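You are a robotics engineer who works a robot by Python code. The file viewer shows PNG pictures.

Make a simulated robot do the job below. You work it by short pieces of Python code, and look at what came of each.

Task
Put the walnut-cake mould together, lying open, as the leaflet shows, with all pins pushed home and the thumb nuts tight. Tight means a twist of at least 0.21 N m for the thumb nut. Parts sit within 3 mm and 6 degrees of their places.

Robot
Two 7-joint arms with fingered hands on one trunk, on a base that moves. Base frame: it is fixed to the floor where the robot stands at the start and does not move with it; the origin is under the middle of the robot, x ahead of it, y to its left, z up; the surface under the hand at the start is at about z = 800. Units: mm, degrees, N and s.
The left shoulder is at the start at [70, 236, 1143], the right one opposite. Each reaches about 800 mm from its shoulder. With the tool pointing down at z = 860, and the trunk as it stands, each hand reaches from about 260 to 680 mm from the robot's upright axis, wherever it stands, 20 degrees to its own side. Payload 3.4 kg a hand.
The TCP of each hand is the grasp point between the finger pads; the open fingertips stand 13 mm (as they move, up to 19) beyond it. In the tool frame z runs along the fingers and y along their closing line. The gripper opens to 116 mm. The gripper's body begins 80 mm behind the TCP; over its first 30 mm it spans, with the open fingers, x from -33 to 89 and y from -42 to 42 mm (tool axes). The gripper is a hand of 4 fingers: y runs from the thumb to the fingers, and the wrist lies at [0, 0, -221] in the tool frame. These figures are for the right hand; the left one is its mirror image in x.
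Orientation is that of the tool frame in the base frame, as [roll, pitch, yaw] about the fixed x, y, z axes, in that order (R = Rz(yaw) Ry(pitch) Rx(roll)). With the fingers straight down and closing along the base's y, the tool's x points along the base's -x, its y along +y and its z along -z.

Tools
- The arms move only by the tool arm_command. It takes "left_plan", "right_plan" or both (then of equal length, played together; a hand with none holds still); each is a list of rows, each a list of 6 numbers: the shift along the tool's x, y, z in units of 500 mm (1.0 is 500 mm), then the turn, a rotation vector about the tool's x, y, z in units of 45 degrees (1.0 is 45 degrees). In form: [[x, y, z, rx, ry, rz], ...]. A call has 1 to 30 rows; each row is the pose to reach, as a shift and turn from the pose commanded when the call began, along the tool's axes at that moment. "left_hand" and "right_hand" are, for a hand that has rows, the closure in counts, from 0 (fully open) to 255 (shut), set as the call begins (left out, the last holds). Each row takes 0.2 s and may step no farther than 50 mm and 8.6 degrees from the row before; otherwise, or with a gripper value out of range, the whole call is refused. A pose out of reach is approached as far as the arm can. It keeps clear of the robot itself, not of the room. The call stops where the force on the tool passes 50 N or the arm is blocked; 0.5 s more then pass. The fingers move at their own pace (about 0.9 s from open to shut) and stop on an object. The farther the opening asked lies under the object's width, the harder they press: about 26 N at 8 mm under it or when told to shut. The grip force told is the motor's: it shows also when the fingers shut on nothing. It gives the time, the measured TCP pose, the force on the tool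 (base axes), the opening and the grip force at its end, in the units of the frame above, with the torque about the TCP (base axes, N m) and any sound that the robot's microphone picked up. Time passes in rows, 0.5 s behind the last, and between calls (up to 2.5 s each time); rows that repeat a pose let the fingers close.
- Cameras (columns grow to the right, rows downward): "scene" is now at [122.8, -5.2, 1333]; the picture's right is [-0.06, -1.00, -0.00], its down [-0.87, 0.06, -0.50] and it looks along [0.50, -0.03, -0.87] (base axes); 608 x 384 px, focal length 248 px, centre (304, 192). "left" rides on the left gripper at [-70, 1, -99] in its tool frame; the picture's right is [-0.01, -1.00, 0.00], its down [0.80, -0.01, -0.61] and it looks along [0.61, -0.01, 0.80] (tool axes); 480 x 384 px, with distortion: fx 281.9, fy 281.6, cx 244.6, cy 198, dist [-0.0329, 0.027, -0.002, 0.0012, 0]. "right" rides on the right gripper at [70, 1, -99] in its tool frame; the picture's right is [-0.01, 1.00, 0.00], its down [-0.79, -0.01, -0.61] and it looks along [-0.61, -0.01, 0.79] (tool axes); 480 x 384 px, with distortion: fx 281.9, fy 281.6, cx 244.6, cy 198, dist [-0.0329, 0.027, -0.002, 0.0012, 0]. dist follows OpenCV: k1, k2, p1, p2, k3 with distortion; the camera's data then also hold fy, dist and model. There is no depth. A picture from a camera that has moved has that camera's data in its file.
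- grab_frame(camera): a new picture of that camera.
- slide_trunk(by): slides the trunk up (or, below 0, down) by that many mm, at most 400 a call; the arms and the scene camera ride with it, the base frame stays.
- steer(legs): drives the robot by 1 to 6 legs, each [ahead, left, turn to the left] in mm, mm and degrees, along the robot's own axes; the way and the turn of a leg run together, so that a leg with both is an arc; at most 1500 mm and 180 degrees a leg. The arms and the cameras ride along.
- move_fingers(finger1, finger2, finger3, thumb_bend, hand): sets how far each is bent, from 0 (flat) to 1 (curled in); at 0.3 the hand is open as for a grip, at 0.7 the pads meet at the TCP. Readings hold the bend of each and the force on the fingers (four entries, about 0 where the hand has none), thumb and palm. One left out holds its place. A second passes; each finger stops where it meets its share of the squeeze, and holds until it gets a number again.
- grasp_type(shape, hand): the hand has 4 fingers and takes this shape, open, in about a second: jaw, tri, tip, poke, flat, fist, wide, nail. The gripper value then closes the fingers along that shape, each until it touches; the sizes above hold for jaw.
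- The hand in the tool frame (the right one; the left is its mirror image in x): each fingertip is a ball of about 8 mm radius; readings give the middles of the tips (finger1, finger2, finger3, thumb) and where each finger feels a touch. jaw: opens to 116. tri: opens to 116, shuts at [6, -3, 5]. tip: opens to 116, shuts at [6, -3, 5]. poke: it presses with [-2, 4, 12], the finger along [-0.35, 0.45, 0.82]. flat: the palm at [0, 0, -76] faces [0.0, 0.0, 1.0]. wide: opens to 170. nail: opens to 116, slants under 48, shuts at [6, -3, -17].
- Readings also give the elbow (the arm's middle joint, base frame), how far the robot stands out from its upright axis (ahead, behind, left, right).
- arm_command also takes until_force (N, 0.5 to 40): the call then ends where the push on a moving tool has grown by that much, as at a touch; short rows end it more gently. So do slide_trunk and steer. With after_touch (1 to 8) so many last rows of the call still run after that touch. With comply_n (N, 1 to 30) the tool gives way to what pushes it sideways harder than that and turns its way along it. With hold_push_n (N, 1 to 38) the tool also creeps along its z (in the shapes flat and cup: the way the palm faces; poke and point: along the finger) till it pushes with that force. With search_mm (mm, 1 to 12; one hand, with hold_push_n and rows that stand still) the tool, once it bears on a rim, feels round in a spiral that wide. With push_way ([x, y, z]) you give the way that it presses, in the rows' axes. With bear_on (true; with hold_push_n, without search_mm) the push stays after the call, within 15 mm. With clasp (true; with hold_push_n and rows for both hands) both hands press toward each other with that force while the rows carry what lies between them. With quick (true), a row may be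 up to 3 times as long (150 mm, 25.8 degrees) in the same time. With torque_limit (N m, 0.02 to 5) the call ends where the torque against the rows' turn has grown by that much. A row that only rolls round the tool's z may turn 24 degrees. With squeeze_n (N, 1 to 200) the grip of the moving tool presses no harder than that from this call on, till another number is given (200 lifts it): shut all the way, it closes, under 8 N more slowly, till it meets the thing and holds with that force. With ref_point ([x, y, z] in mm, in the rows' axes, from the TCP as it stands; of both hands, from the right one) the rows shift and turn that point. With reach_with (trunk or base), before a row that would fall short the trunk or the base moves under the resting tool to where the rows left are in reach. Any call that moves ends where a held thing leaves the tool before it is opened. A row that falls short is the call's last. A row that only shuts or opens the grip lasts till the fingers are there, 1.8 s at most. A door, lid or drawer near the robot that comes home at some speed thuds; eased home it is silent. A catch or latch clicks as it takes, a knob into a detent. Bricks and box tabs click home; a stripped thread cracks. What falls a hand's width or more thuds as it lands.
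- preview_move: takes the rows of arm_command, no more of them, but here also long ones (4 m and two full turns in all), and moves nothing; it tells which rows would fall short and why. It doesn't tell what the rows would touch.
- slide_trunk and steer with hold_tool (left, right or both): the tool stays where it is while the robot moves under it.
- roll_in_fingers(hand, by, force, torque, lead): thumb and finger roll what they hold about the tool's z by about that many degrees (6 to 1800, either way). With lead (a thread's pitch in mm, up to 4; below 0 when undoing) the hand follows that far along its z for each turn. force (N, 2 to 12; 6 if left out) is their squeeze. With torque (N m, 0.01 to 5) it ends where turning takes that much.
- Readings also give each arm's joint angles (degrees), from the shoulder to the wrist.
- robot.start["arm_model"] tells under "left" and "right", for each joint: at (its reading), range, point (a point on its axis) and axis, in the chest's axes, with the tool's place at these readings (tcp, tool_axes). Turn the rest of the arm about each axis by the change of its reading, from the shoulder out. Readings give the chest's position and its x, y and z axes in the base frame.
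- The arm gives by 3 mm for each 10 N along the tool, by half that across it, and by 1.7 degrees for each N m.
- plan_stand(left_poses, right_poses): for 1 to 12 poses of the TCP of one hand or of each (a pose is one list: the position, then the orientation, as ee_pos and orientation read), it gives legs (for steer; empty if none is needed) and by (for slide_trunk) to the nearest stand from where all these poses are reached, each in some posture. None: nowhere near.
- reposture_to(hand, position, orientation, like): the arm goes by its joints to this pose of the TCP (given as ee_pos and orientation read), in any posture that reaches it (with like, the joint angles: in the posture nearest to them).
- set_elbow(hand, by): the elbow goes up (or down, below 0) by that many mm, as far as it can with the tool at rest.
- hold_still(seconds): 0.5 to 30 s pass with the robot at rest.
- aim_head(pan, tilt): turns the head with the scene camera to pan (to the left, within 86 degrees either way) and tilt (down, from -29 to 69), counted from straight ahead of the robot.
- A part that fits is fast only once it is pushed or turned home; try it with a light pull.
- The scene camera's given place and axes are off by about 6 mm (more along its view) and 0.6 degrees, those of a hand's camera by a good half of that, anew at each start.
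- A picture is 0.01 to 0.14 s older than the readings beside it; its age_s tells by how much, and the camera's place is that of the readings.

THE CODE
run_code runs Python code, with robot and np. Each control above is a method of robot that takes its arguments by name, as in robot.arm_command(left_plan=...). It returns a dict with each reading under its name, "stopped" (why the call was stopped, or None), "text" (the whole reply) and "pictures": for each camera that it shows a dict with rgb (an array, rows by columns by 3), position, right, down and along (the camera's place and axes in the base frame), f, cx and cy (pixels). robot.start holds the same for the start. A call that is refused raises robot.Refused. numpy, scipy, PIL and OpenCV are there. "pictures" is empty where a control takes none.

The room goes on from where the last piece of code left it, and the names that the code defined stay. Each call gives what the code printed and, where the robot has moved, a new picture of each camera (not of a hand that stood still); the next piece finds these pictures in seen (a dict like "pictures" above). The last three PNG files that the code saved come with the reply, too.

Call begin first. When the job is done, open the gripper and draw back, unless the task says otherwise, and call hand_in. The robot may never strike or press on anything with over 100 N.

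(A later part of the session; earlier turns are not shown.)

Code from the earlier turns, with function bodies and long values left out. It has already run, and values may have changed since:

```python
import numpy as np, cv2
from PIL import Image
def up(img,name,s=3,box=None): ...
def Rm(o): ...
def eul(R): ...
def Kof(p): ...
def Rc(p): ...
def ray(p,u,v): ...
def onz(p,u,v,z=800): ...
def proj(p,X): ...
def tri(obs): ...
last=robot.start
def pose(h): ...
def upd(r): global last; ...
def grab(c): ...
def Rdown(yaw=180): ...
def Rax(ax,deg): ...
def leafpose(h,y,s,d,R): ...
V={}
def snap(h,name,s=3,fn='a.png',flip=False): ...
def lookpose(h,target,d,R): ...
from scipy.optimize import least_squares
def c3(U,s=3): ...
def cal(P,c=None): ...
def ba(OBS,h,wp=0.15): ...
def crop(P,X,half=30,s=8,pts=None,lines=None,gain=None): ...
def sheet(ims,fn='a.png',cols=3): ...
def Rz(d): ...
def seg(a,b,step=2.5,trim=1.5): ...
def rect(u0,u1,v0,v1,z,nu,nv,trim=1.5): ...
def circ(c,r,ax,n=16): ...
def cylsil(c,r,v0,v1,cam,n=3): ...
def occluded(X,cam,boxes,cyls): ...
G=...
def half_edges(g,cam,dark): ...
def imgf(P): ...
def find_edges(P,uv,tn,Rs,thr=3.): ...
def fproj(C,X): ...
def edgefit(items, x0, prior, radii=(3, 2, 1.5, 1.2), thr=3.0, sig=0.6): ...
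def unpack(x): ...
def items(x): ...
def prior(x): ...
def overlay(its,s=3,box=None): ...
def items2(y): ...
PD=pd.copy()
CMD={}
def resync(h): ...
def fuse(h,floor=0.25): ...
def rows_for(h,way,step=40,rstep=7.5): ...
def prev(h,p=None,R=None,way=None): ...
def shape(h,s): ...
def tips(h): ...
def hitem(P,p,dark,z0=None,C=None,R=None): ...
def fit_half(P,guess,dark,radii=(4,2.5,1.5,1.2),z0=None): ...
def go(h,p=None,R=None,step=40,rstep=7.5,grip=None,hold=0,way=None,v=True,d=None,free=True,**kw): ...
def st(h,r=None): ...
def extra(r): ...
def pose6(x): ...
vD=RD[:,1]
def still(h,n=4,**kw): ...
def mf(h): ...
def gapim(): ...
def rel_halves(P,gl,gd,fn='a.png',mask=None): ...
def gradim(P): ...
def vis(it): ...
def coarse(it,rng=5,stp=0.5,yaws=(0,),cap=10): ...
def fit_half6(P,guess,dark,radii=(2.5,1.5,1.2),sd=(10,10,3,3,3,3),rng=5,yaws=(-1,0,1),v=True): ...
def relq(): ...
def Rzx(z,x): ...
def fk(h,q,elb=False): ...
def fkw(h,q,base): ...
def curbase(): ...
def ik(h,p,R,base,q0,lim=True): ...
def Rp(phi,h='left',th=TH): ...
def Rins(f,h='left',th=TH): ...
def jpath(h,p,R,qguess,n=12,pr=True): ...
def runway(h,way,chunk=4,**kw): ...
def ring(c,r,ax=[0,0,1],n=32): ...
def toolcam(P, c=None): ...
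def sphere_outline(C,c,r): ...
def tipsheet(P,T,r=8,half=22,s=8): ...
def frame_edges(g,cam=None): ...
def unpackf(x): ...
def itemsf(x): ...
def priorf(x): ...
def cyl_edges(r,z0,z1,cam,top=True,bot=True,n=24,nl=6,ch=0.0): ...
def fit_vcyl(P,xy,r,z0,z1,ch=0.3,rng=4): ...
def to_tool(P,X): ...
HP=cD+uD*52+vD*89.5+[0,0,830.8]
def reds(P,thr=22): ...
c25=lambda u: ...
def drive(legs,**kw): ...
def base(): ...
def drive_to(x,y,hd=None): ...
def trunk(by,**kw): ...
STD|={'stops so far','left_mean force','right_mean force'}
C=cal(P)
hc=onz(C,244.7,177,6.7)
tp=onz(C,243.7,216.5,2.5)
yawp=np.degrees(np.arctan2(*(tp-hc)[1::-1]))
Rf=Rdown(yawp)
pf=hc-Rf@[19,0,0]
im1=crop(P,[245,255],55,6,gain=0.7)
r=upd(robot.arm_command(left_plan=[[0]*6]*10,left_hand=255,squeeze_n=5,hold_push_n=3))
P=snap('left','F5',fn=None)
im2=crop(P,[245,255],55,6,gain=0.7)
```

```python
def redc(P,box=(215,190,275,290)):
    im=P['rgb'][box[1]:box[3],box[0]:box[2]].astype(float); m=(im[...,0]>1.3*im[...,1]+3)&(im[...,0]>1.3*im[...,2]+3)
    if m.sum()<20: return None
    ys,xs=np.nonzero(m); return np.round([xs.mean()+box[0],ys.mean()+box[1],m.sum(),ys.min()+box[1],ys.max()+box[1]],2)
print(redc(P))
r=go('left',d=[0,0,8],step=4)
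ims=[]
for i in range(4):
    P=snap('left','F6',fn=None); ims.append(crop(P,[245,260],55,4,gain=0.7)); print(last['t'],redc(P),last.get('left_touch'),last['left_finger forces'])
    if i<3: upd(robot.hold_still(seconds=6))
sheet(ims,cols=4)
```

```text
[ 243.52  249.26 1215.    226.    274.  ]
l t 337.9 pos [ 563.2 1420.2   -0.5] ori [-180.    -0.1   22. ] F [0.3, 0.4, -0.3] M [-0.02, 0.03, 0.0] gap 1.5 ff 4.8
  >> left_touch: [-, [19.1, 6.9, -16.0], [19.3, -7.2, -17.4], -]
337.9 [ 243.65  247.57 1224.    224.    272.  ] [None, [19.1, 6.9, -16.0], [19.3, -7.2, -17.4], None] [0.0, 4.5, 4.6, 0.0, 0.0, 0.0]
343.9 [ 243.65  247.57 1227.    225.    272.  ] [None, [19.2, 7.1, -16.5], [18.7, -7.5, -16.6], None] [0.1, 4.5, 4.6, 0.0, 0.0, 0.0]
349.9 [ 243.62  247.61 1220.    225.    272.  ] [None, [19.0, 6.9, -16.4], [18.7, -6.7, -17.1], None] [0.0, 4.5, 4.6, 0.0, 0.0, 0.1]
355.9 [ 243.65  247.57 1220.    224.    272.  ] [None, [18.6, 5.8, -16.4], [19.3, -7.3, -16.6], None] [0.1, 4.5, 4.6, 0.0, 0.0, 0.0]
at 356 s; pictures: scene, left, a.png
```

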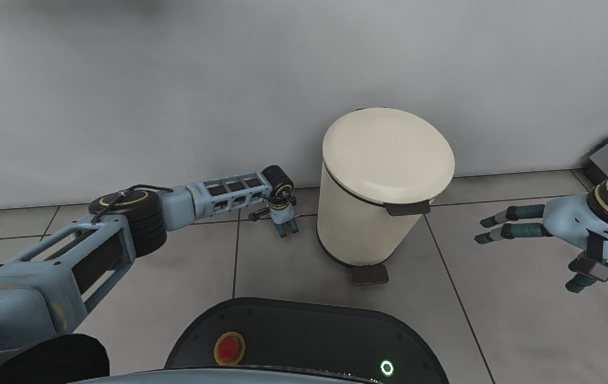

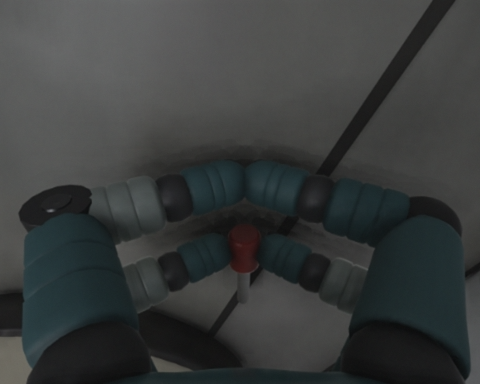

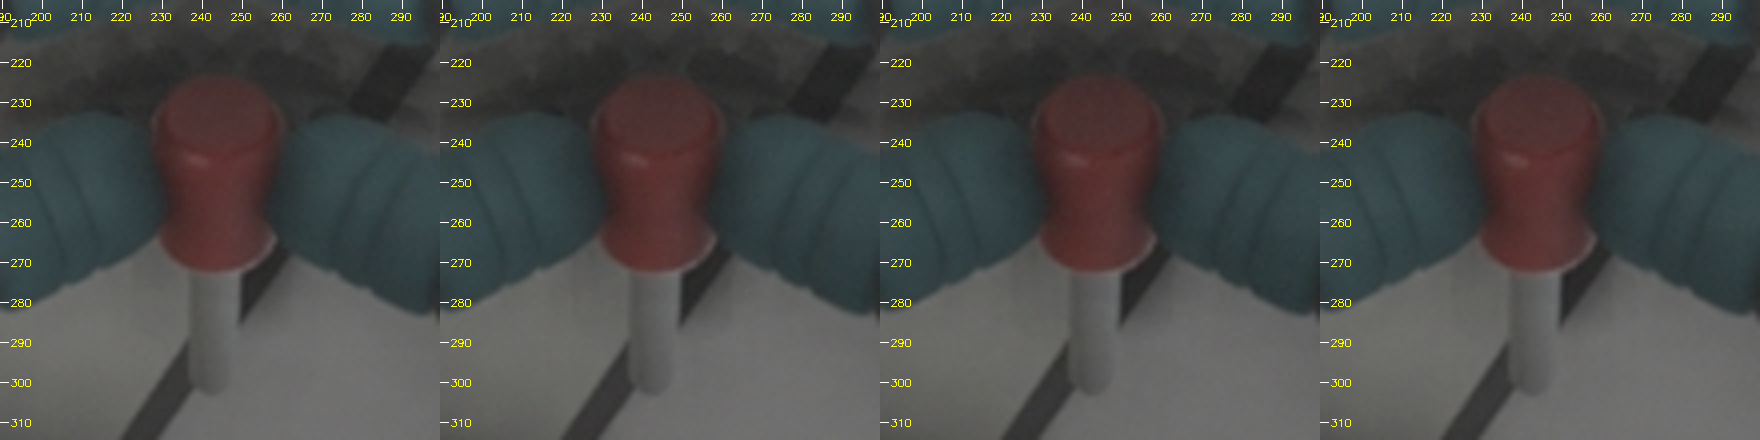

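```python
def chk(h='left'):
    P=snap(h,'chk',fn=None); c=redc(P); print('   pin',last['t'],c,last.get(h+'_touch')); return c
r=go('left',d=[0,0,80],step=8,v=False); chk()
r=go('left',[545,1310,280],Rdown(0),step=15,rstep=3,v=False); chk()
r=drive_to(580,790); chk()
r=drive_to(750,760,89); chk()
print(last['left_ee_pos'],last['left_elbow'],last['right_ee_pos'])
```

```text
pin 358.4 [ 243.46  247.26 1203.    224.    272.  ] [None, [18.6, 7.0, -15.5], [19.2, -6.2, -17.3], None]
   pin 362.0 [ 243.05  247.37 1208.    224.    272.  ] [None, [18.6, 6.7, -15.3], [19.1, -6.6, -16.8], None]
base [580.9, 794.5, 79.3] stop None [447.0, 263.0, 460.0, 577.0]
  >> left_touch: [-, [19.2, 7.8, -14.4], [18.8, -7.0, -17.2], -]
   pin 363.6 [ 243.04  247.44 1210.    225.    272.  ] [None, [19.2, 7.8, -14.4], [18.8, -7.0, -17.2], None]
base [749.0, 761.9, 89.4] stop None [447.0, 263.0, 460.0, 577.0]
  >> left_touch: [-, [19.5, 7.6, -14.9], [18.9, -5.6, -17.0], -]
   pin 367.2 [ 243.19  247.28 1201.    224.    272.  ] [None, [19.5, 7.6, -14.9], [18.9, -5.6, -17.0], None]
[647.1, 1137.8, 280.0] [359.1, 1053.9, 450.1] [1095.1, 1070.6, 320.5]
at 367 s; pictures: scene, right, left
```

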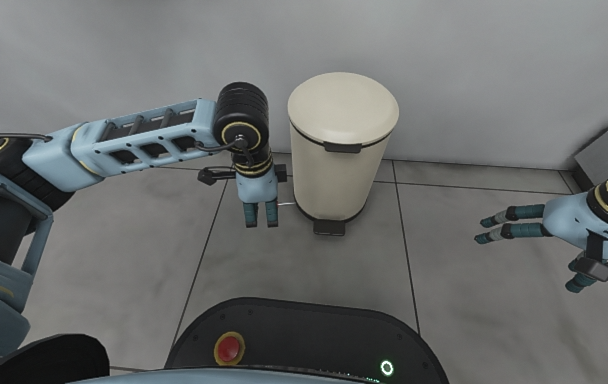

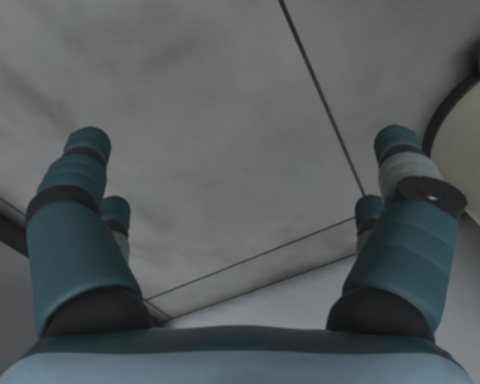

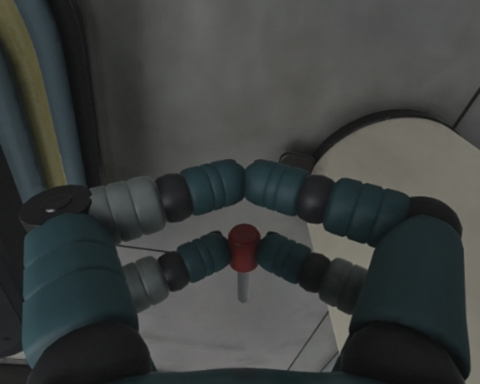

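```python
print(tips('left'),last['left_bend'],last['left_finger forces'])
sheet([crop(V[k],[245,250],60,7,gain=0.6) for k in('F6','chk')],cols=2)
```

```text
[[-19.1   7.5 -18.3]
 [ 18.6  13.1 -16.5]
 [ 19.  -12.  -17.9]
 [-19.8  -5.7 -17.7]] [0.76, 0.72, 0.73, 0.55] [0.0, 4.3, 4.4, 0.1, 0.0, 0.0]
at 367 s; pictures: a.png
```

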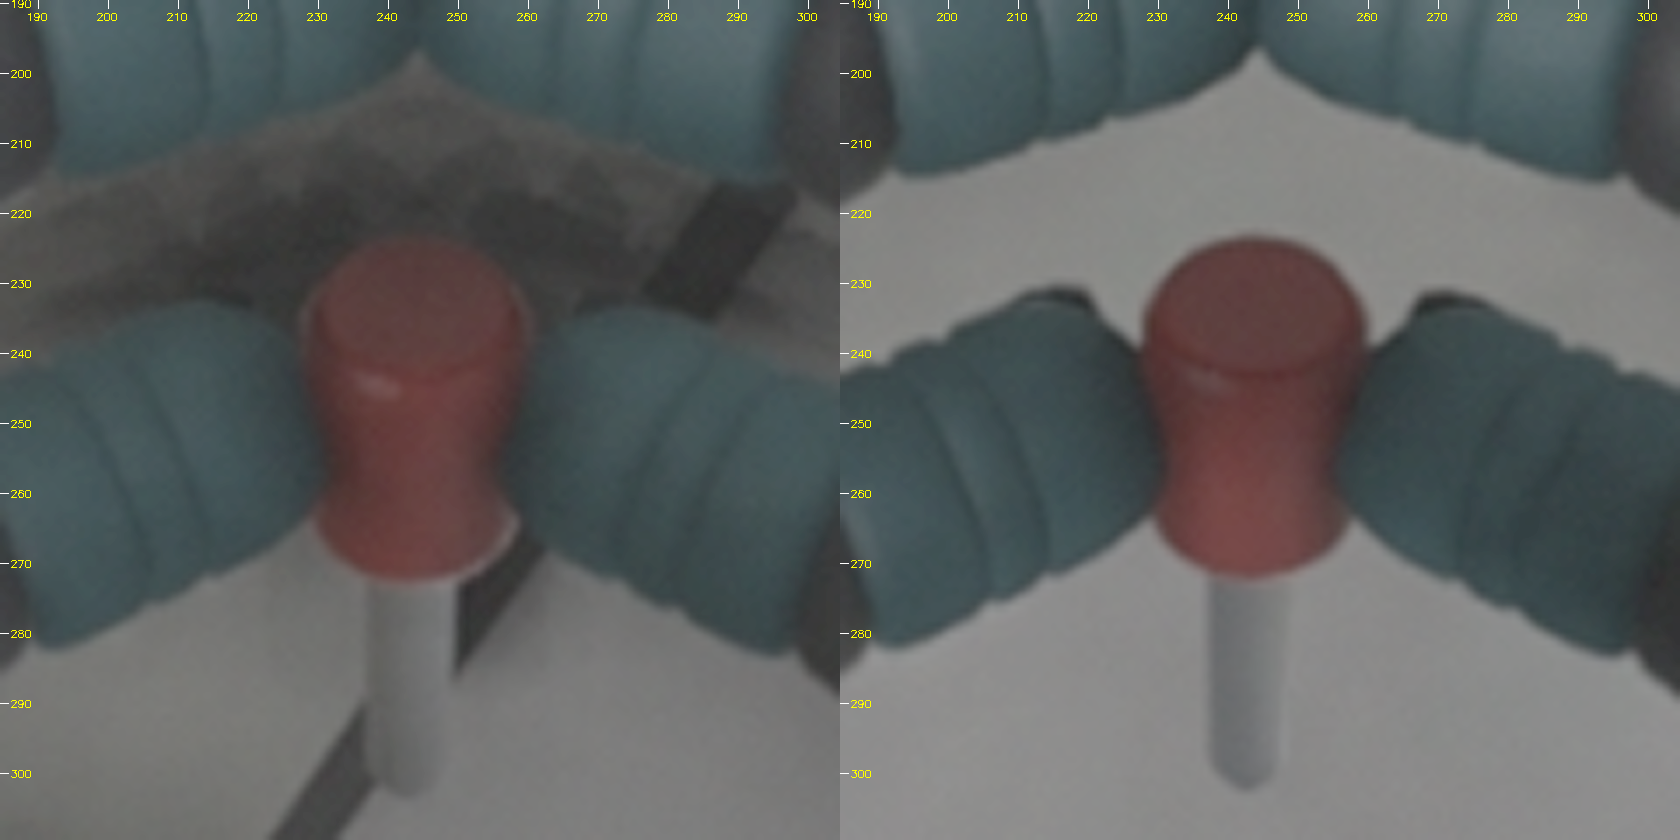

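```python
r=trunk(390); chk()
r=trunk(380); c=chk()
print(last['left_ee_pos'],last['right_ee_pos'],last['left_elbow'])
if c is not None:
    r=drive_to(150,780); chk()
    r=drive_to(150,780,0); chk()
    print(last['left_ee_pos'],last['right_ee_pos'])
r=upd(robot.aim_head(pan=-30,tilt=55))
```

```text
trunk [748.2, 762.2, 898.9] None [-408.0, 532.0]
   pin 372.8 [ 242.98  247.19 1192.    224.    272.  ] [None, [18.9, 7.0, -15.4], [18.4, -6.1, -16.6], None]
trunk [748.5, 764.2, 1278.8] None [-788.0, 152.0]
   pin 377.9 [ 242.94  247.   1228.    224.    272.  ] [None, [19.3, 6.8, -15.3], [18.8, -5.5, -17.1], None]
[647.0, 1135.6, 1047.7] [1096.0, 1070.8, 1089.4] [354.1, 1055.6, 1222.7]
base [139.9, 780.3, 89.1] stop None [448.0, 263.0, 460.0, 577.0]
  >> left_touch: [-, [19.1, 6.9, -16.2], [18.8, -5.8, -16.9], -]
   pin 381.9 [ 243.    247.16 1212.    224.    272.  ] [None, [19.1, 6.9, -16.2], [18.8, -5.8, -16.9], None]
base [147.6, 778.8, 0.4] stop None [448.0, 263.0, 459.0, 578.0]
  >> left_touch: [-, [18.7, 7.2, -16.0], [19.4, -5.9, -17.0], -]
   pin 386.3 [ 243.66  247.61 1260.    224.    272.  ] [None, [18.7, 7.2, -16.0], [19.4, -5.9, -17.0], None]
[527.7, 884.7, 1050.1] [469.1, 436.7, 1090.8]
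at 388 s; pictures: scene, right, left
```

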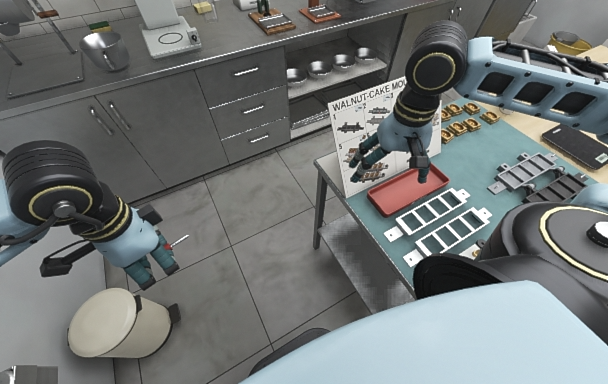

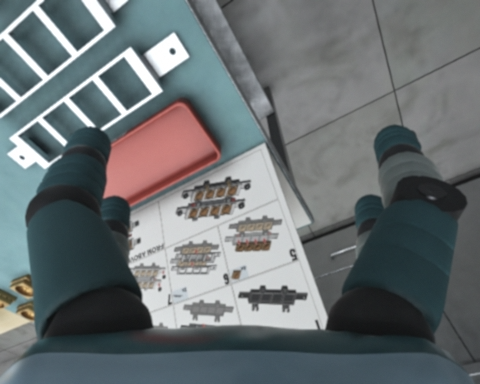

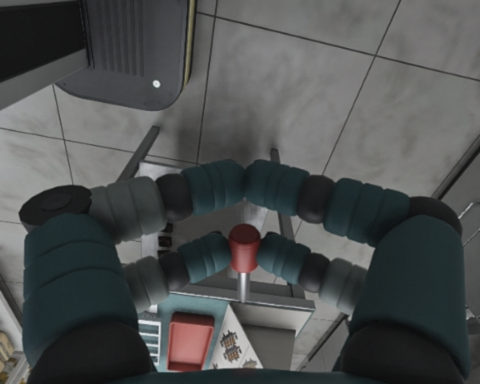

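```python
r=drive_to(-140,700); 
r=drive_to(-130,-150); chk()
r=drive_to(-90,-150,0); chk()
r=upd(robot.aim_head(pan=0,tilt=55))
print(last['left_ee_pos'],last['left_orientation'],last['right_ee_pos'],last['left_joint angles'])
```

```text
base [-140.7, 700.9, 0.1] stop None [447.0, 263.0, 459.0, 578.0]
  >> left_touch: [-, [19.1, 7.2, -14.6], [18.8, -6.5, -17.1], -]
base [-133.2, -157.7, -0.5] stop None [448.0, 263.0, 460.0, 578.0]
  >> left_touch: [-, [19.0, 6.7, -15.6], [18.9, -6.9, -16.9], -]
   pin 395.4 [ 243.83  247.81 1264.    224.    272.  ] [None, [19.0, 6.7, -15.6], [18.9, -6.9, -16.9], None]
base [-88.6, -149.9, -0.8] stop None [446.0, 263.0, 460.0, 578.0]
  >> left_touch: [-, [18.8, 6.8, -15.8], [18.8, -5.9, -16.1], -]
   pin 397.1 [ 243.99  247.88 1238.    224.    272.  ] [None, [18.8, 6.8, -15.8], [18.8, -5.9, -16.1], None]
[289.0, -50.0, 1050.7] [180.0, 0.1, -79.9] [222.8, -499.2, 1091.2] [73.4, 40.8, -74.6, 122.0, -98.5, 100.3, 89.5]
at 398 s; pictures: scene, right, left
```

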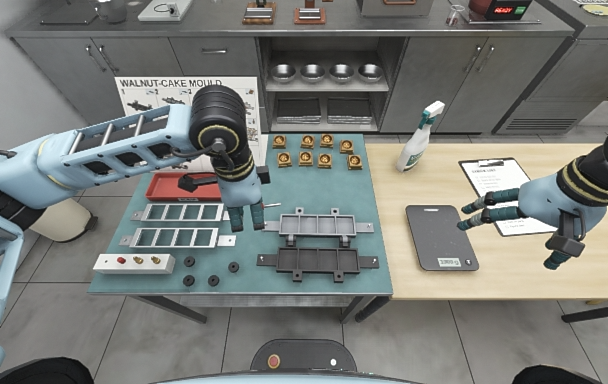

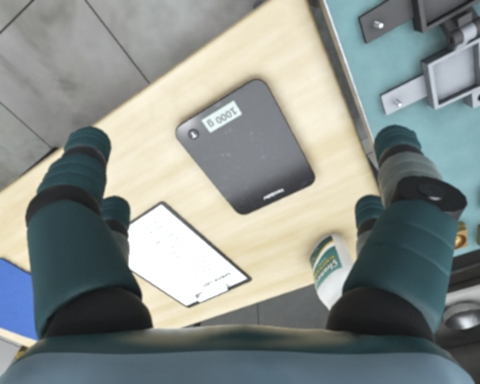

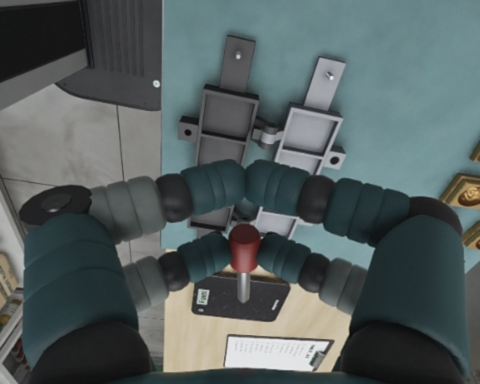

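```python
Rn=Rdown(-90+PD[2])
r=go('left',HP+vD*75+[0,0,45]-Rn@[19,0,-16],Rn,step=15,rstep=3,v=False); chk()
Rr=Rins(vD,'right')
prev('right',way=[([300,-350,1000],Rdown(220)),([330,-175,905],Rr)])
```

```text
pin 402.2 [ 243.91  247.87 1234.    225.    272.  ] [None, [18.7, 6.7, -16.4], [18.8, -6.2, -17.5], None]
every row is in reach
at 402 s; pictures: scene, left
```

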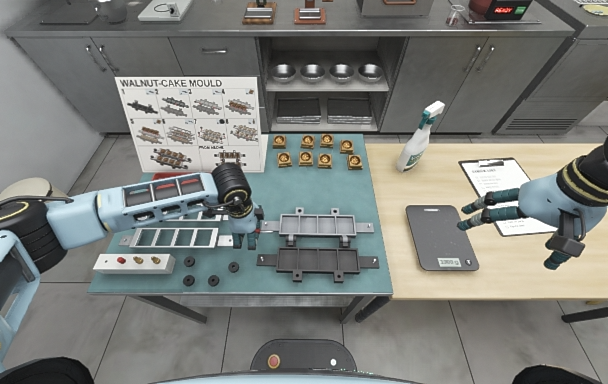

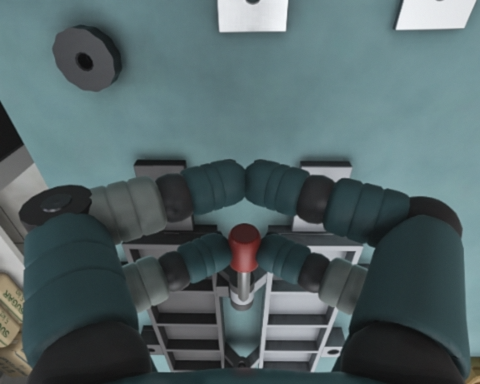

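```python
r=go('right',way=[([300,-350,1000],Rdown(220))],v=False)
r=go('right',[330,-175,905],Rr,step=25); print(last['right_joint angles'])
Pl=snap('left','I1',fn=None); Pr=snap('right','I2',fn='b.png')
sheet([crop(Pl,[244,265],50,8),crop(Pr,HP+vD*55+[0,0,45],50,8)],cols=2)
```

```text
r t 407.9 pos [ 331.  -174.6  905.1] ori [179.7  20.1 -91.1] F [0.4, 0.8, -0.1] M [0.01, -0.01, -0.03] gap 115.9 ff 0.1
  >> left_touch: [-, [18.7, 7.1, -15.4], [19.5, -5.9, -17.1], -]
[59.3, 33.8, -84.4, 101.4, 70.9, -65.0, -114.1]
at 408 s; pictures: scene, right, b.png, a.png
```

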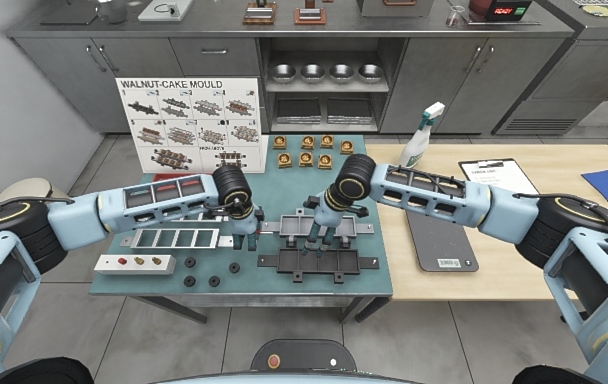

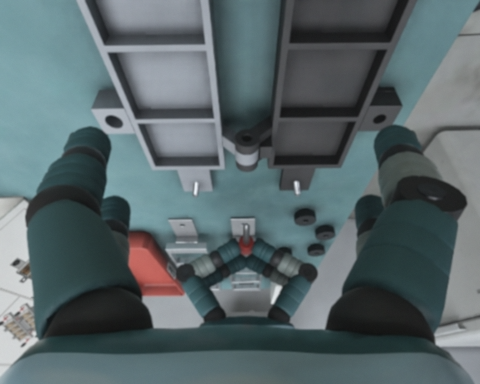

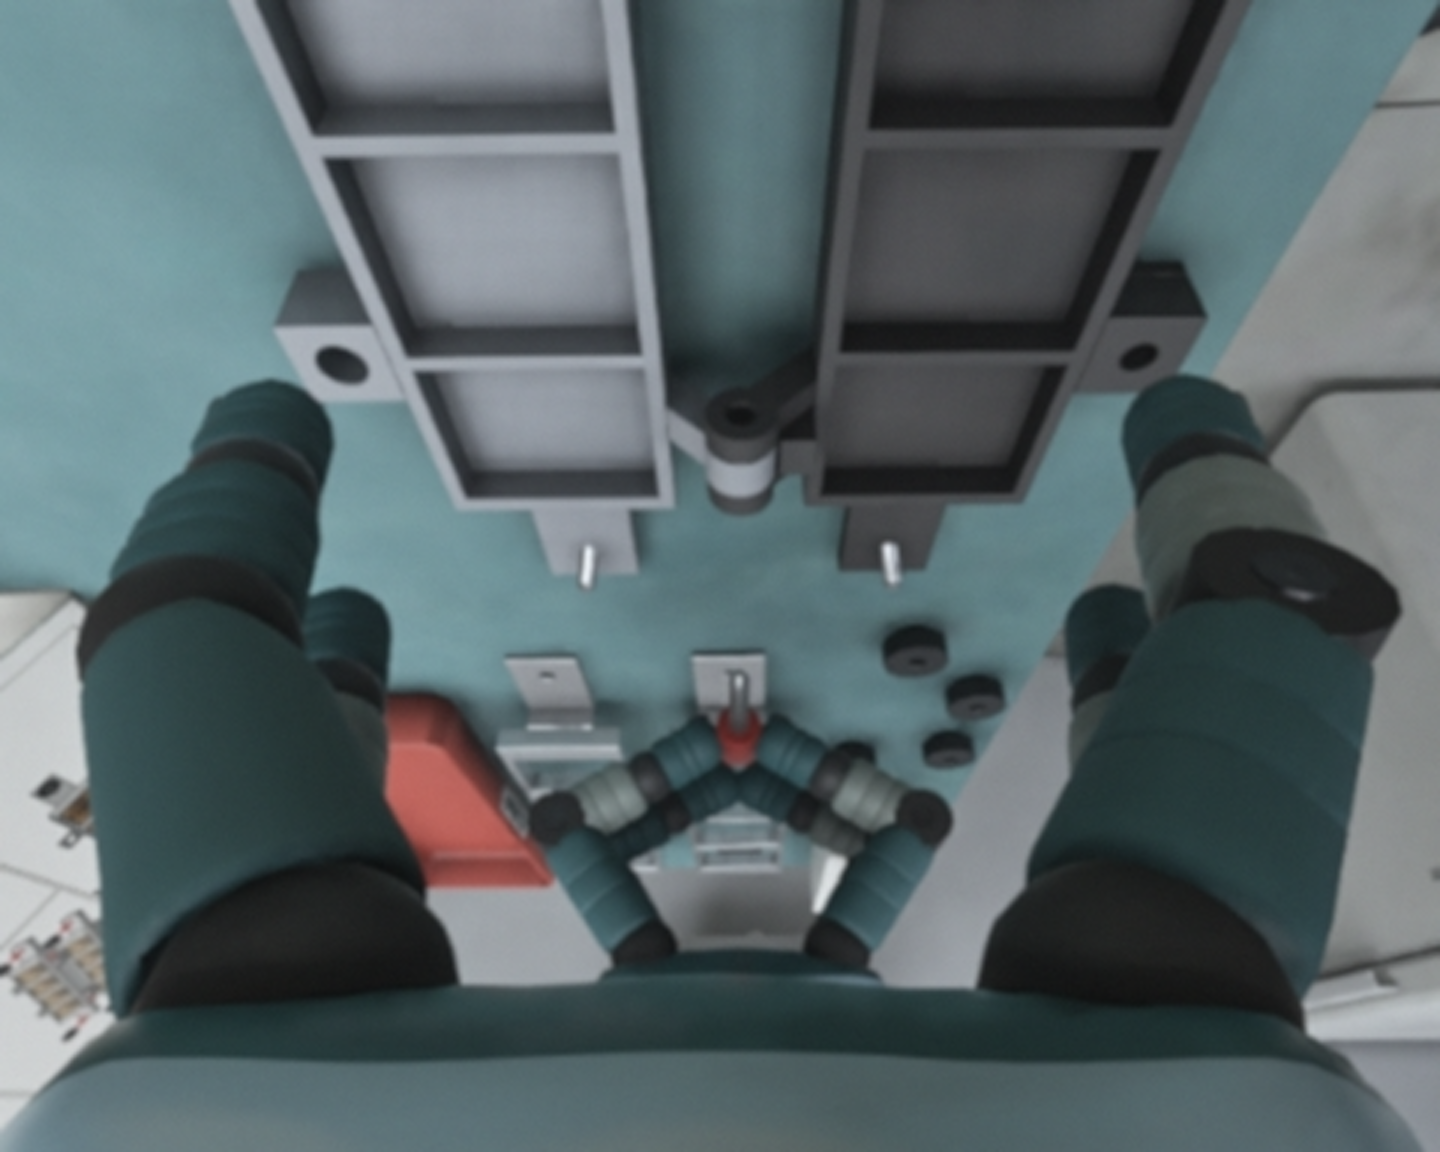

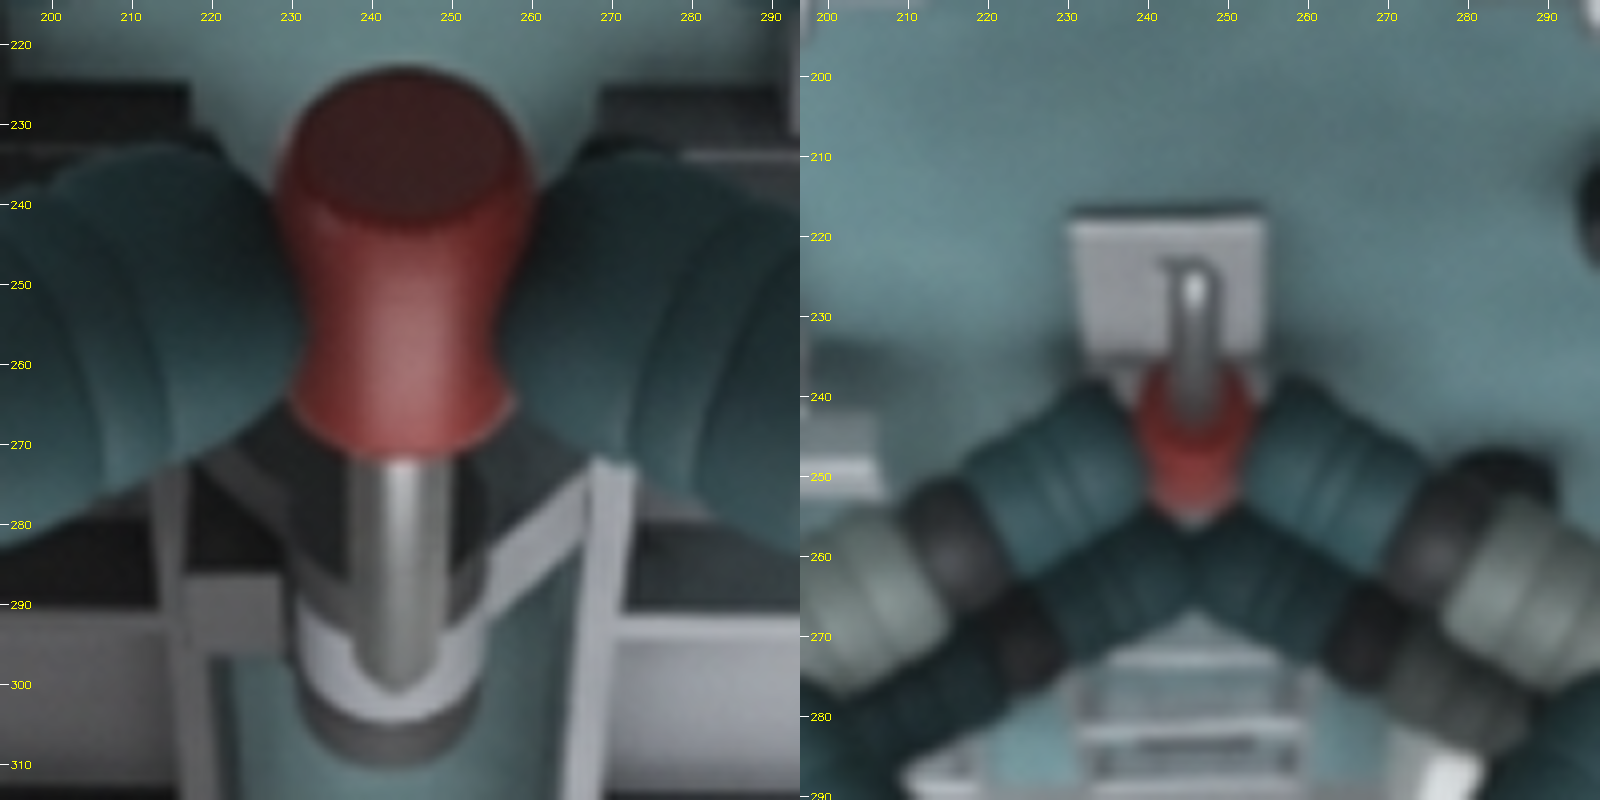

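```python
G.update(a=33,b=110.9,pit=54,vl=54,ul=45,uh=52,vh=75,ai=28.55,bi=25.05,tb=166.6,zh=31.4,rk=8.8,wk=6.1,f0=6.5,f1=14.5)
SEP=104.15; DV=0.25
def mould_edges(cam,extra_boxes=()):
    E1,b1,c1=half_edges(G,cam,True); o=np.array([SEP,DV,0]); E2,b2,c2=half_edges(G,cam-o,False); E2=E2.copy(); E2[:,:3]+=o
    return np.vstack([E1,E2]),b1+[(np.array(l)+o,np.array(h)+o) for l,h in b2]+list(extra_boxes),c1+[(c[0]+SEP,c[1],c[2],c[3]+DV,c[4]+DV) for c in c2]
def fingermask(P,tp=None,extra=None):
    # rough mask of the fingers: everything along each finger, from its tip outward and downward in the picture
    h=P['hand']; T=toolcam(P); tp=tips(h) if tp is None else tp; m=np.zeros((384,480),np.uint8); m[(362 if h=='left' else 320):]=1
    for t in tp:
        sy=np.sign(t[1]) if abs(t[1])>1e-6 else 1; root=np.array([t[0],sy*28,-80.])
        # two-link estimate of the middle joint
        d=t-root; L=np.linalg.norm(d); a,b=54.,54.; x=(a*a-b*b+L*L)/(2*L); hh=np.sqrt(max(a*a-x*x,0)); n=np.array([0,d[2],-d[1]])/L*sy
        mid=root+d/L*x+n*hh
        for q in list(np.linspace(t,mid,14))+list(np.linspace(mid,root,14)):
            uv=fproj(T,q[None])[0]; dep=(q-T['position'])@T['along']
            if dep>10: cv2.circle(m,(int(uv[0]),int(uv[1])),int(282*12.5/dep*(1+((uv[0]-244)/282)**2)**.5),1,-1)
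    if extra is not None: cv2.rectangle(m,extra[:2],extra[2:],1,-1)
    return m
MP=np.array([PD[0],PD[1],PD[2],799.0,0,0])
def reg(P,guess=None,rng=5,yaws=(-.7,0,.7),v=True,edges=None,sd=(5,5,1,2,.3,.3)):
    C=cal(P); x0=np.array(MP if guess is None else guess,float); edges=edges or mould_edges
    def it(x):
        R,t=pose6(x); E,bx,cy=edges(R.T@(C['position']-t)); return [(P,C,E,R,t,bx,cy)]
    if rng:
        s,d,yw=coarse(it(x0)[0],rng,yaws=yaws); x0[:2]+=d[:2]; x0[2]+=yw
    x,info=edgefit(it,x0,lambda x:(x-x0)/np.array(sd),radii=(2.5,1.5,1.2))
    if v: print('reg',x,info['n'],round(info['mad'],2))
    R,t=pose6(x); M=dict(C); M.pop('hand'); M['position']=R.T@(C['position']-t); M['right'],M['down'],M['along']=(R.T@Rc(C)).T
    return x,M,it(x)[0]
Pl['mask']=fingermask(Pl,extra=(225,215,265,305))
xl,Ml,il=reg(Pl); xr,Mr,ir=reg(Pr)
im=overlay([il],2); mm=cv2.resize(Pl['mask'],None,fx=2,fy=2,interpolation=cv2.INTER_NEAREST)>0; im[mm]=im[mm]//2+40
sheet([im,overlay([ir],2)],cols=2)
def pinfeat(M,c,d,Ls):
    rear=c-d*8.5; front=c+d*8.5; tip=front+d*Ls
    return dict(rear=fproj(M,rear[None])[0],front=fproj(M,front[None])[0],tip=fproj(M,tip[None])[0],ftop=fproj(M,ring(front-d*.5,6.4,d))[:,1].max(),rtop=fproj(M,ring(rear+d*.5,6.4,d))[:,1].max(),tipmax=fproj(M,ring(tip,1.0,d))[:,1].max())
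def dirv(a,b,s=-1): return Rz(a)@Rax([1,0,0],b*s)@np.array([0,s,0.])
def f(x):
    d=dirv(x[3],x[4]); a=pinfeat(Ml,x[:3],d,x[5]); b=pinfeat(Mr,x[:3],d,x[5])
    return np.r_[a['rear']-[244,233],a['ftop']-271.8,a['tip'][0]-243,a['tipmax']-301.3,b['tip']-[245.8,224.3],b['front']-[245.8,240.3],b['rtop']-255]
s=least_squares(f,[52,165,76,0,0,36]); print(s.x,s.fun)
Rl_,tl_=pose6(xl); c=to_tool(Pl,Rl_@s.x[:3]+tl_); d=dirv(*s.x[3:5]); tp_=to_tool(Pl,Rl_@(s.x[:3]+d*(8.5+s.x[5]))+tl_); print('tool',c,tp_)
```

```text
reg [ 275.62 -193.18   -1.07  800.41    0.06   -0.04] [230] 0.12
reg [ 276.04 -192.3    -1.01  800.1    -0.25   -0.04] [388] 0.14
[ 52.98 164.99  70.74  -0.18  -0.97  33.33] [-0.03  0.94 -1.06  0.05  0.06  0.11  0.11 -0.09  0.85 -0.73]
tool [ 18.98  -0.09 -14.09] [ 60.8   -0.1  -13.27]
at 408 s; pictures: a.png
```

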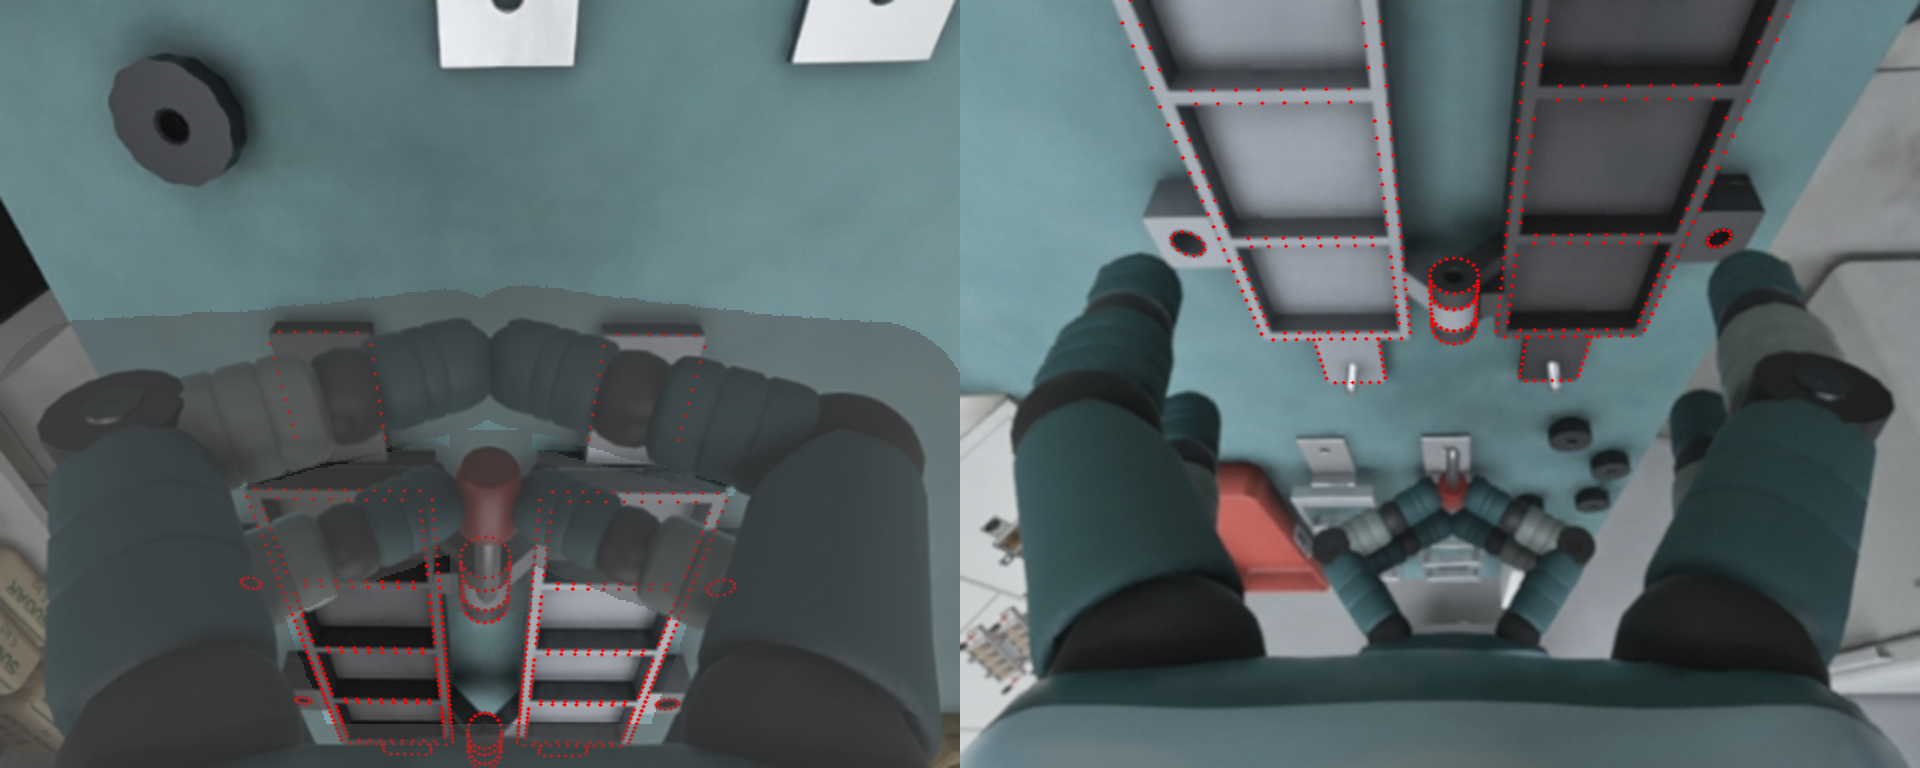

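```python
MP=np.array([275.7,-193.1,-1.05,800.0,0,0]); RM,tM=pose6(MP); uD,vD=RM[:,0],RM[:,1]; zD=np.array([0,0,1.])
r=go('right',d=[0,-30,-5],v=False)
# shift in the mould frame, from the measured pin pose
Rn2=Rax(uD,-1.0)@CMD['left'][1]
cT=np.array([18.5,-0.1,-14.7])
dM=np.array([52,89.5+10+41.8,31.6])-s.x[:3]
cw=CMD['left'][0]+CMD['left'][1]@cT+RM@dM
r=go('left',cw-Rn2@cT,Rn2,step=4,until_force=2.5)
def look2(v=95,s_=10,half=35):
    global Pl,Pr,xl,Ml,xr,Mr
    Pl=snap('left','I1',fn=None); Pr=snap('right','I2',fn=None)
    Pl['mask']=fingermask(Pl,extra=(225,215,265,305))
    xl,Ml,il=reg(Pl); xr,Mr,ir=reg(Pr)
    sg=np.sign(v); hole=np.array([52,sg*89.5,31.4]); ax=[[52,sg*(89.5+k),31.4] for k in(0,10,20,43.3,60.3)]
    L=[ring(hole,3.3,[0,1,0]),ring(hole,8.8,[0,1,0])]
    sheet([crop(Ml,[52,v+sg*15,31.4],half+15,7,pts=ax,lines=L,gain=0.7),crop(Mr,[52,v+sg*10,31.4],half,s_,pts=ax,gain=0.8)],cols=2)
look2()
```

```text
l t 411.5 pos [329.  -33.9 818.6] ori [179.8  -1.  -91.3] F [-1.5, -0.3, 0.2] M [0.02, 0.02, -0.05] gap 0.9 ff 4.8
  >> left_touch: [-, [19.0, 7.0, -15.6], [18.3, -5.5, -17.0], -]
reg [ 274.86 -192.18   -1.1   800.5     0.22   -0.04] [177] 0.16
reg [ 275.29 -192.09   -1.09  799.4    -0.2    -0.06] [435] 0.14
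at 412 s; pictures: scene, right, left, a.png
```

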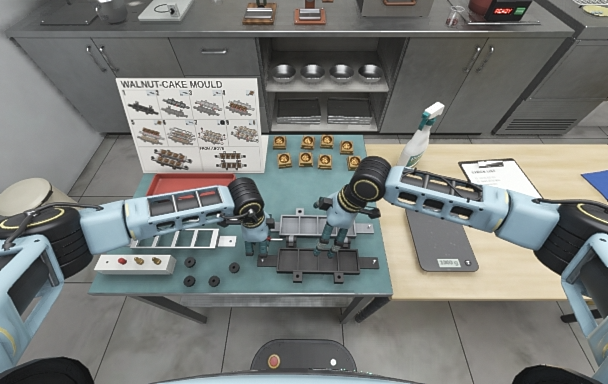

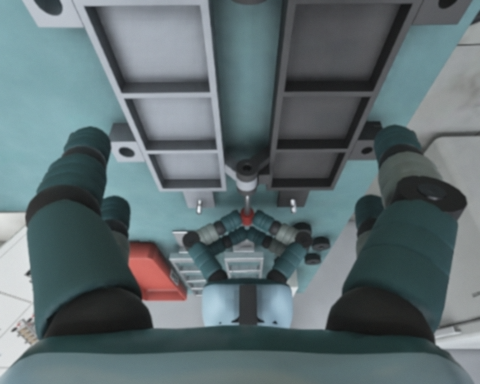

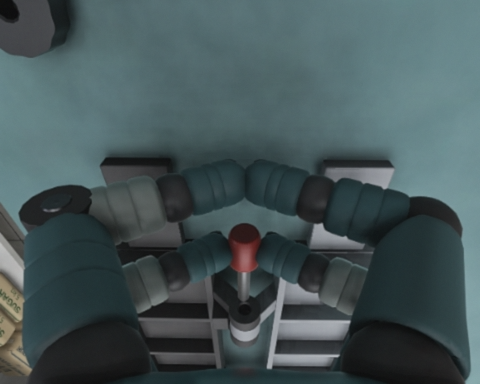

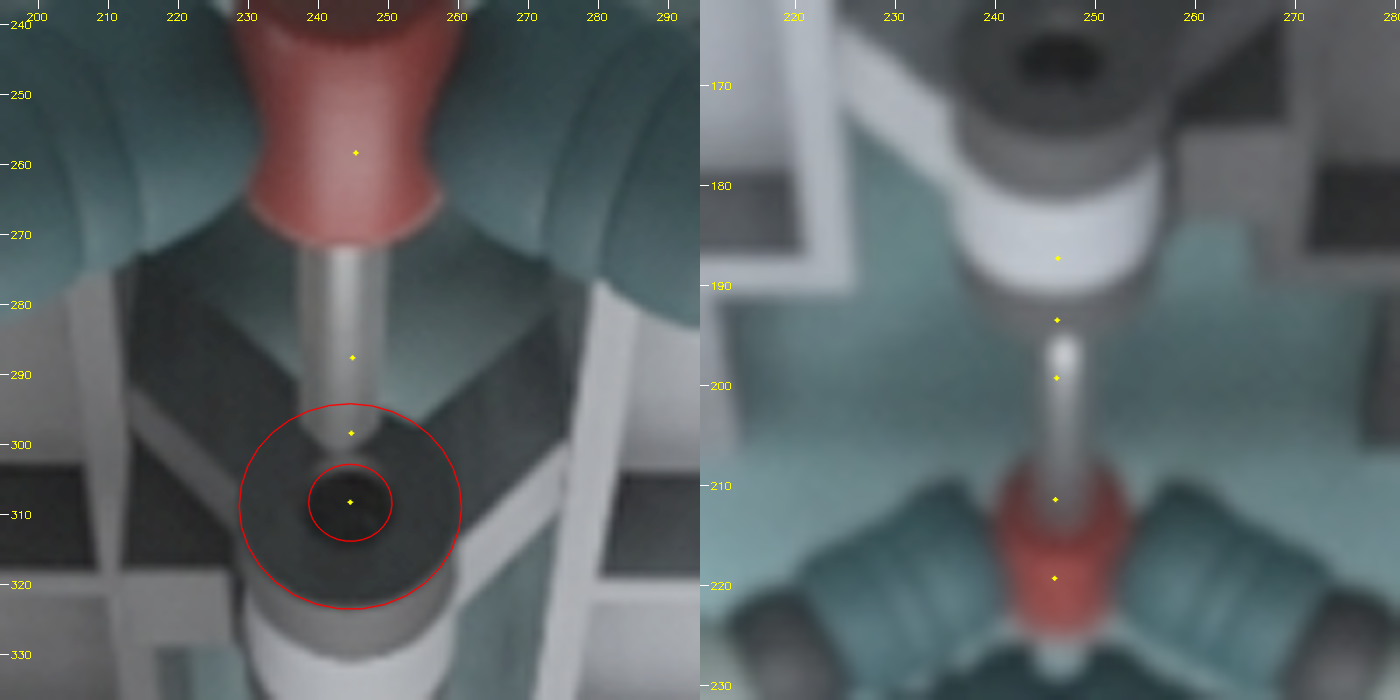

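```python
r=go('left',d=uD*0.65-vD*6,step=2,until_force=2,free=False)
look2()
import shutil; shutil.copy('a.png','b.png')
r=go('left',d=-vD*11,step=1.0,until_force=2,free=False)
look2()
```

```text
l t 412.8 pos [331.  -39.7 820.2] ori [179.9  -1.  -91.2] F [-0.5, 0.7, 1.2] M [0.02, 0.02, -0.01] gap 0.9 ff 4.9
  >> left_touch: [-, [18.6, 6.6, -16.5], [19.2, -6.1, -16.9], -]
reg [ 274.25 -193.45   -1.06  800.28    0.15    0.01] [177] 0.18
reg [ 275.33 -192.16   -1.09  799.42   -0.21   -0.06] [436] 0.14
l t 415.2 pos [333.6 -50.7 820.1] ori [179.9  -1.  -91.2] F [0.4, -0.3, -0.3] M [0.03, 0.01, 0.0] gap 0.9 ff 5.3
  >> left_touch: [-, [18.6, 7.1, -16.2], [18.1, -5.3, -17.7], -]
reg [ 275.5  -194.16   -1.13  801.34    0.02    0.01] [173] 0.21
reg [ 275.33 -192.15   -1.1   799.39   -0.22   -0.06] [431] 0.14
at 415 s; pictures: scene, left, b.png, a.png
```

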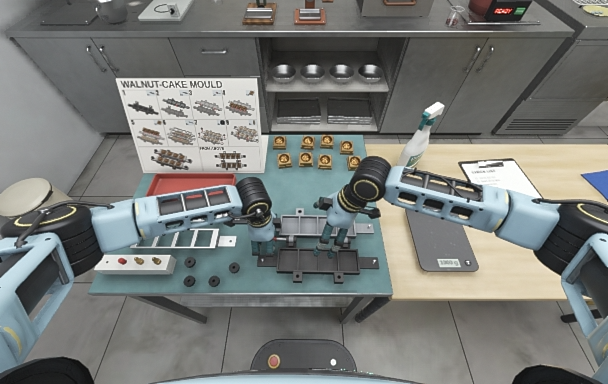

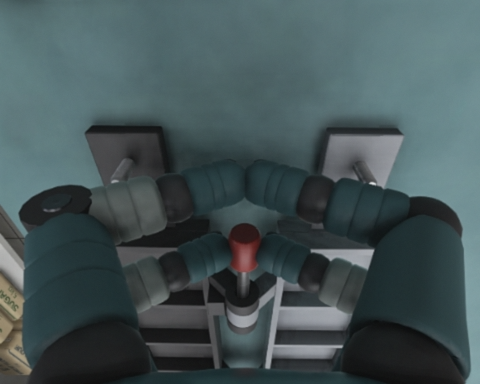

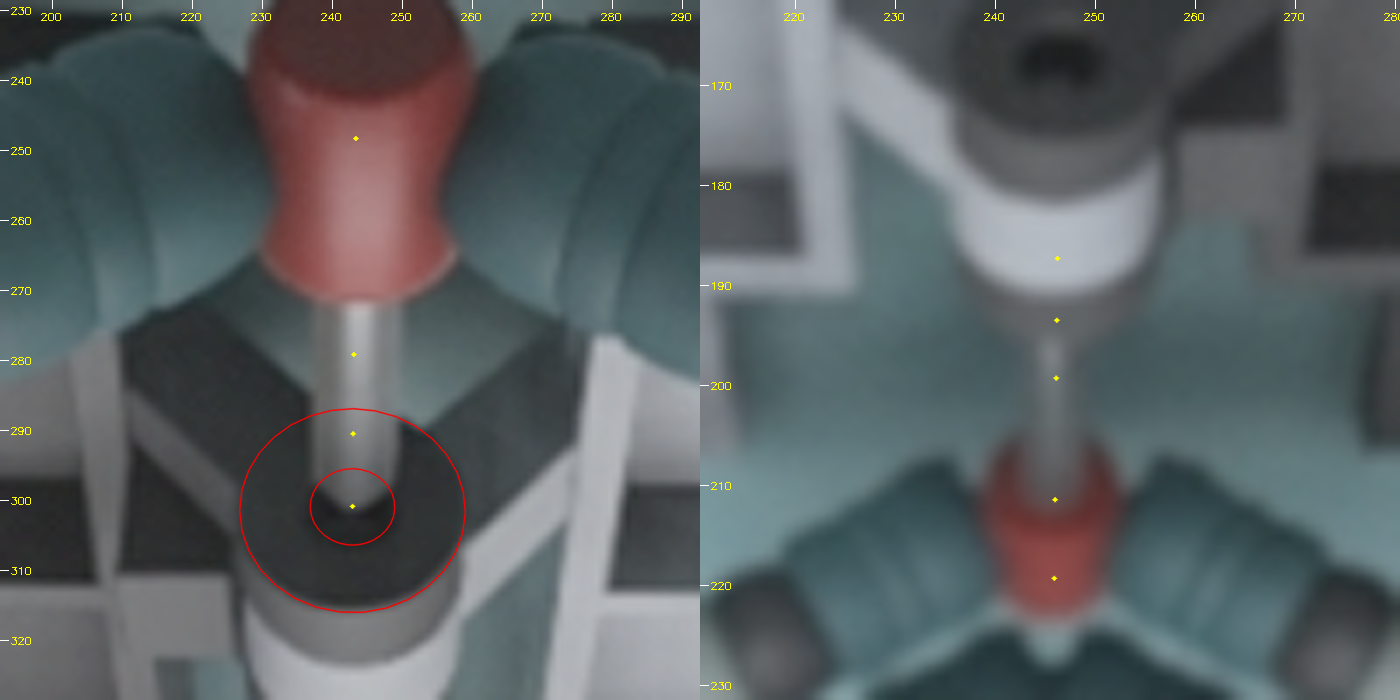

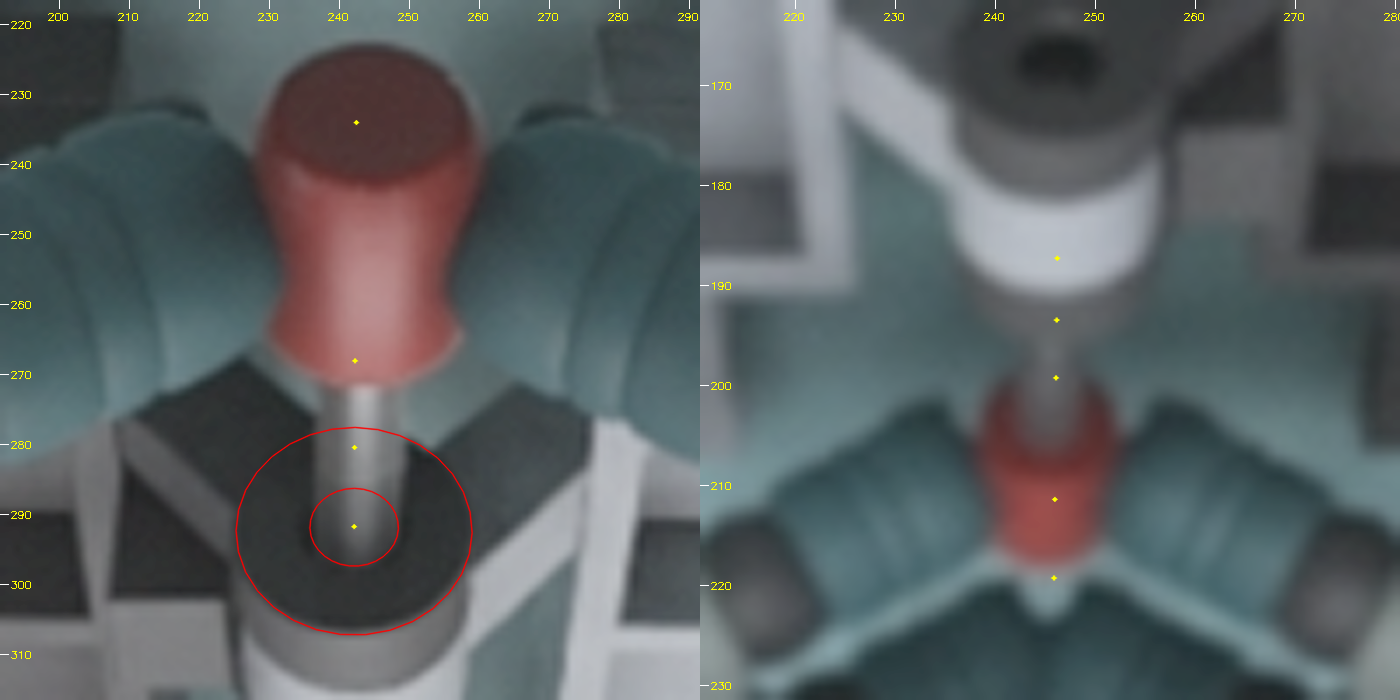

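```python
r=go('left',d=-uD*0.5-vD*14,step=1.0,until_force=3,free=False)
look2()
```

```text
l t 418.7 pos [330.4 -66.7 820.1] ori [179.8  -1.  -91.3] F [0.1, -0.6, 0.1] M [0.03, -0.05, 0.01] gap 0.9 ff 4.8
  >> left_touch: [-, [17.8, 6.9, -16.0], [20.2, -5.5, -15.6], -]
reg [ 275.02 -191.94   -1.04  801.25   -0.08    0.05] [143] 0.27
reg [ 275.34 -192.08   -1.09  799.45   -0.22   -0.04] [424] 0.14
at 419 s; pictures: scene, left, a.png
```

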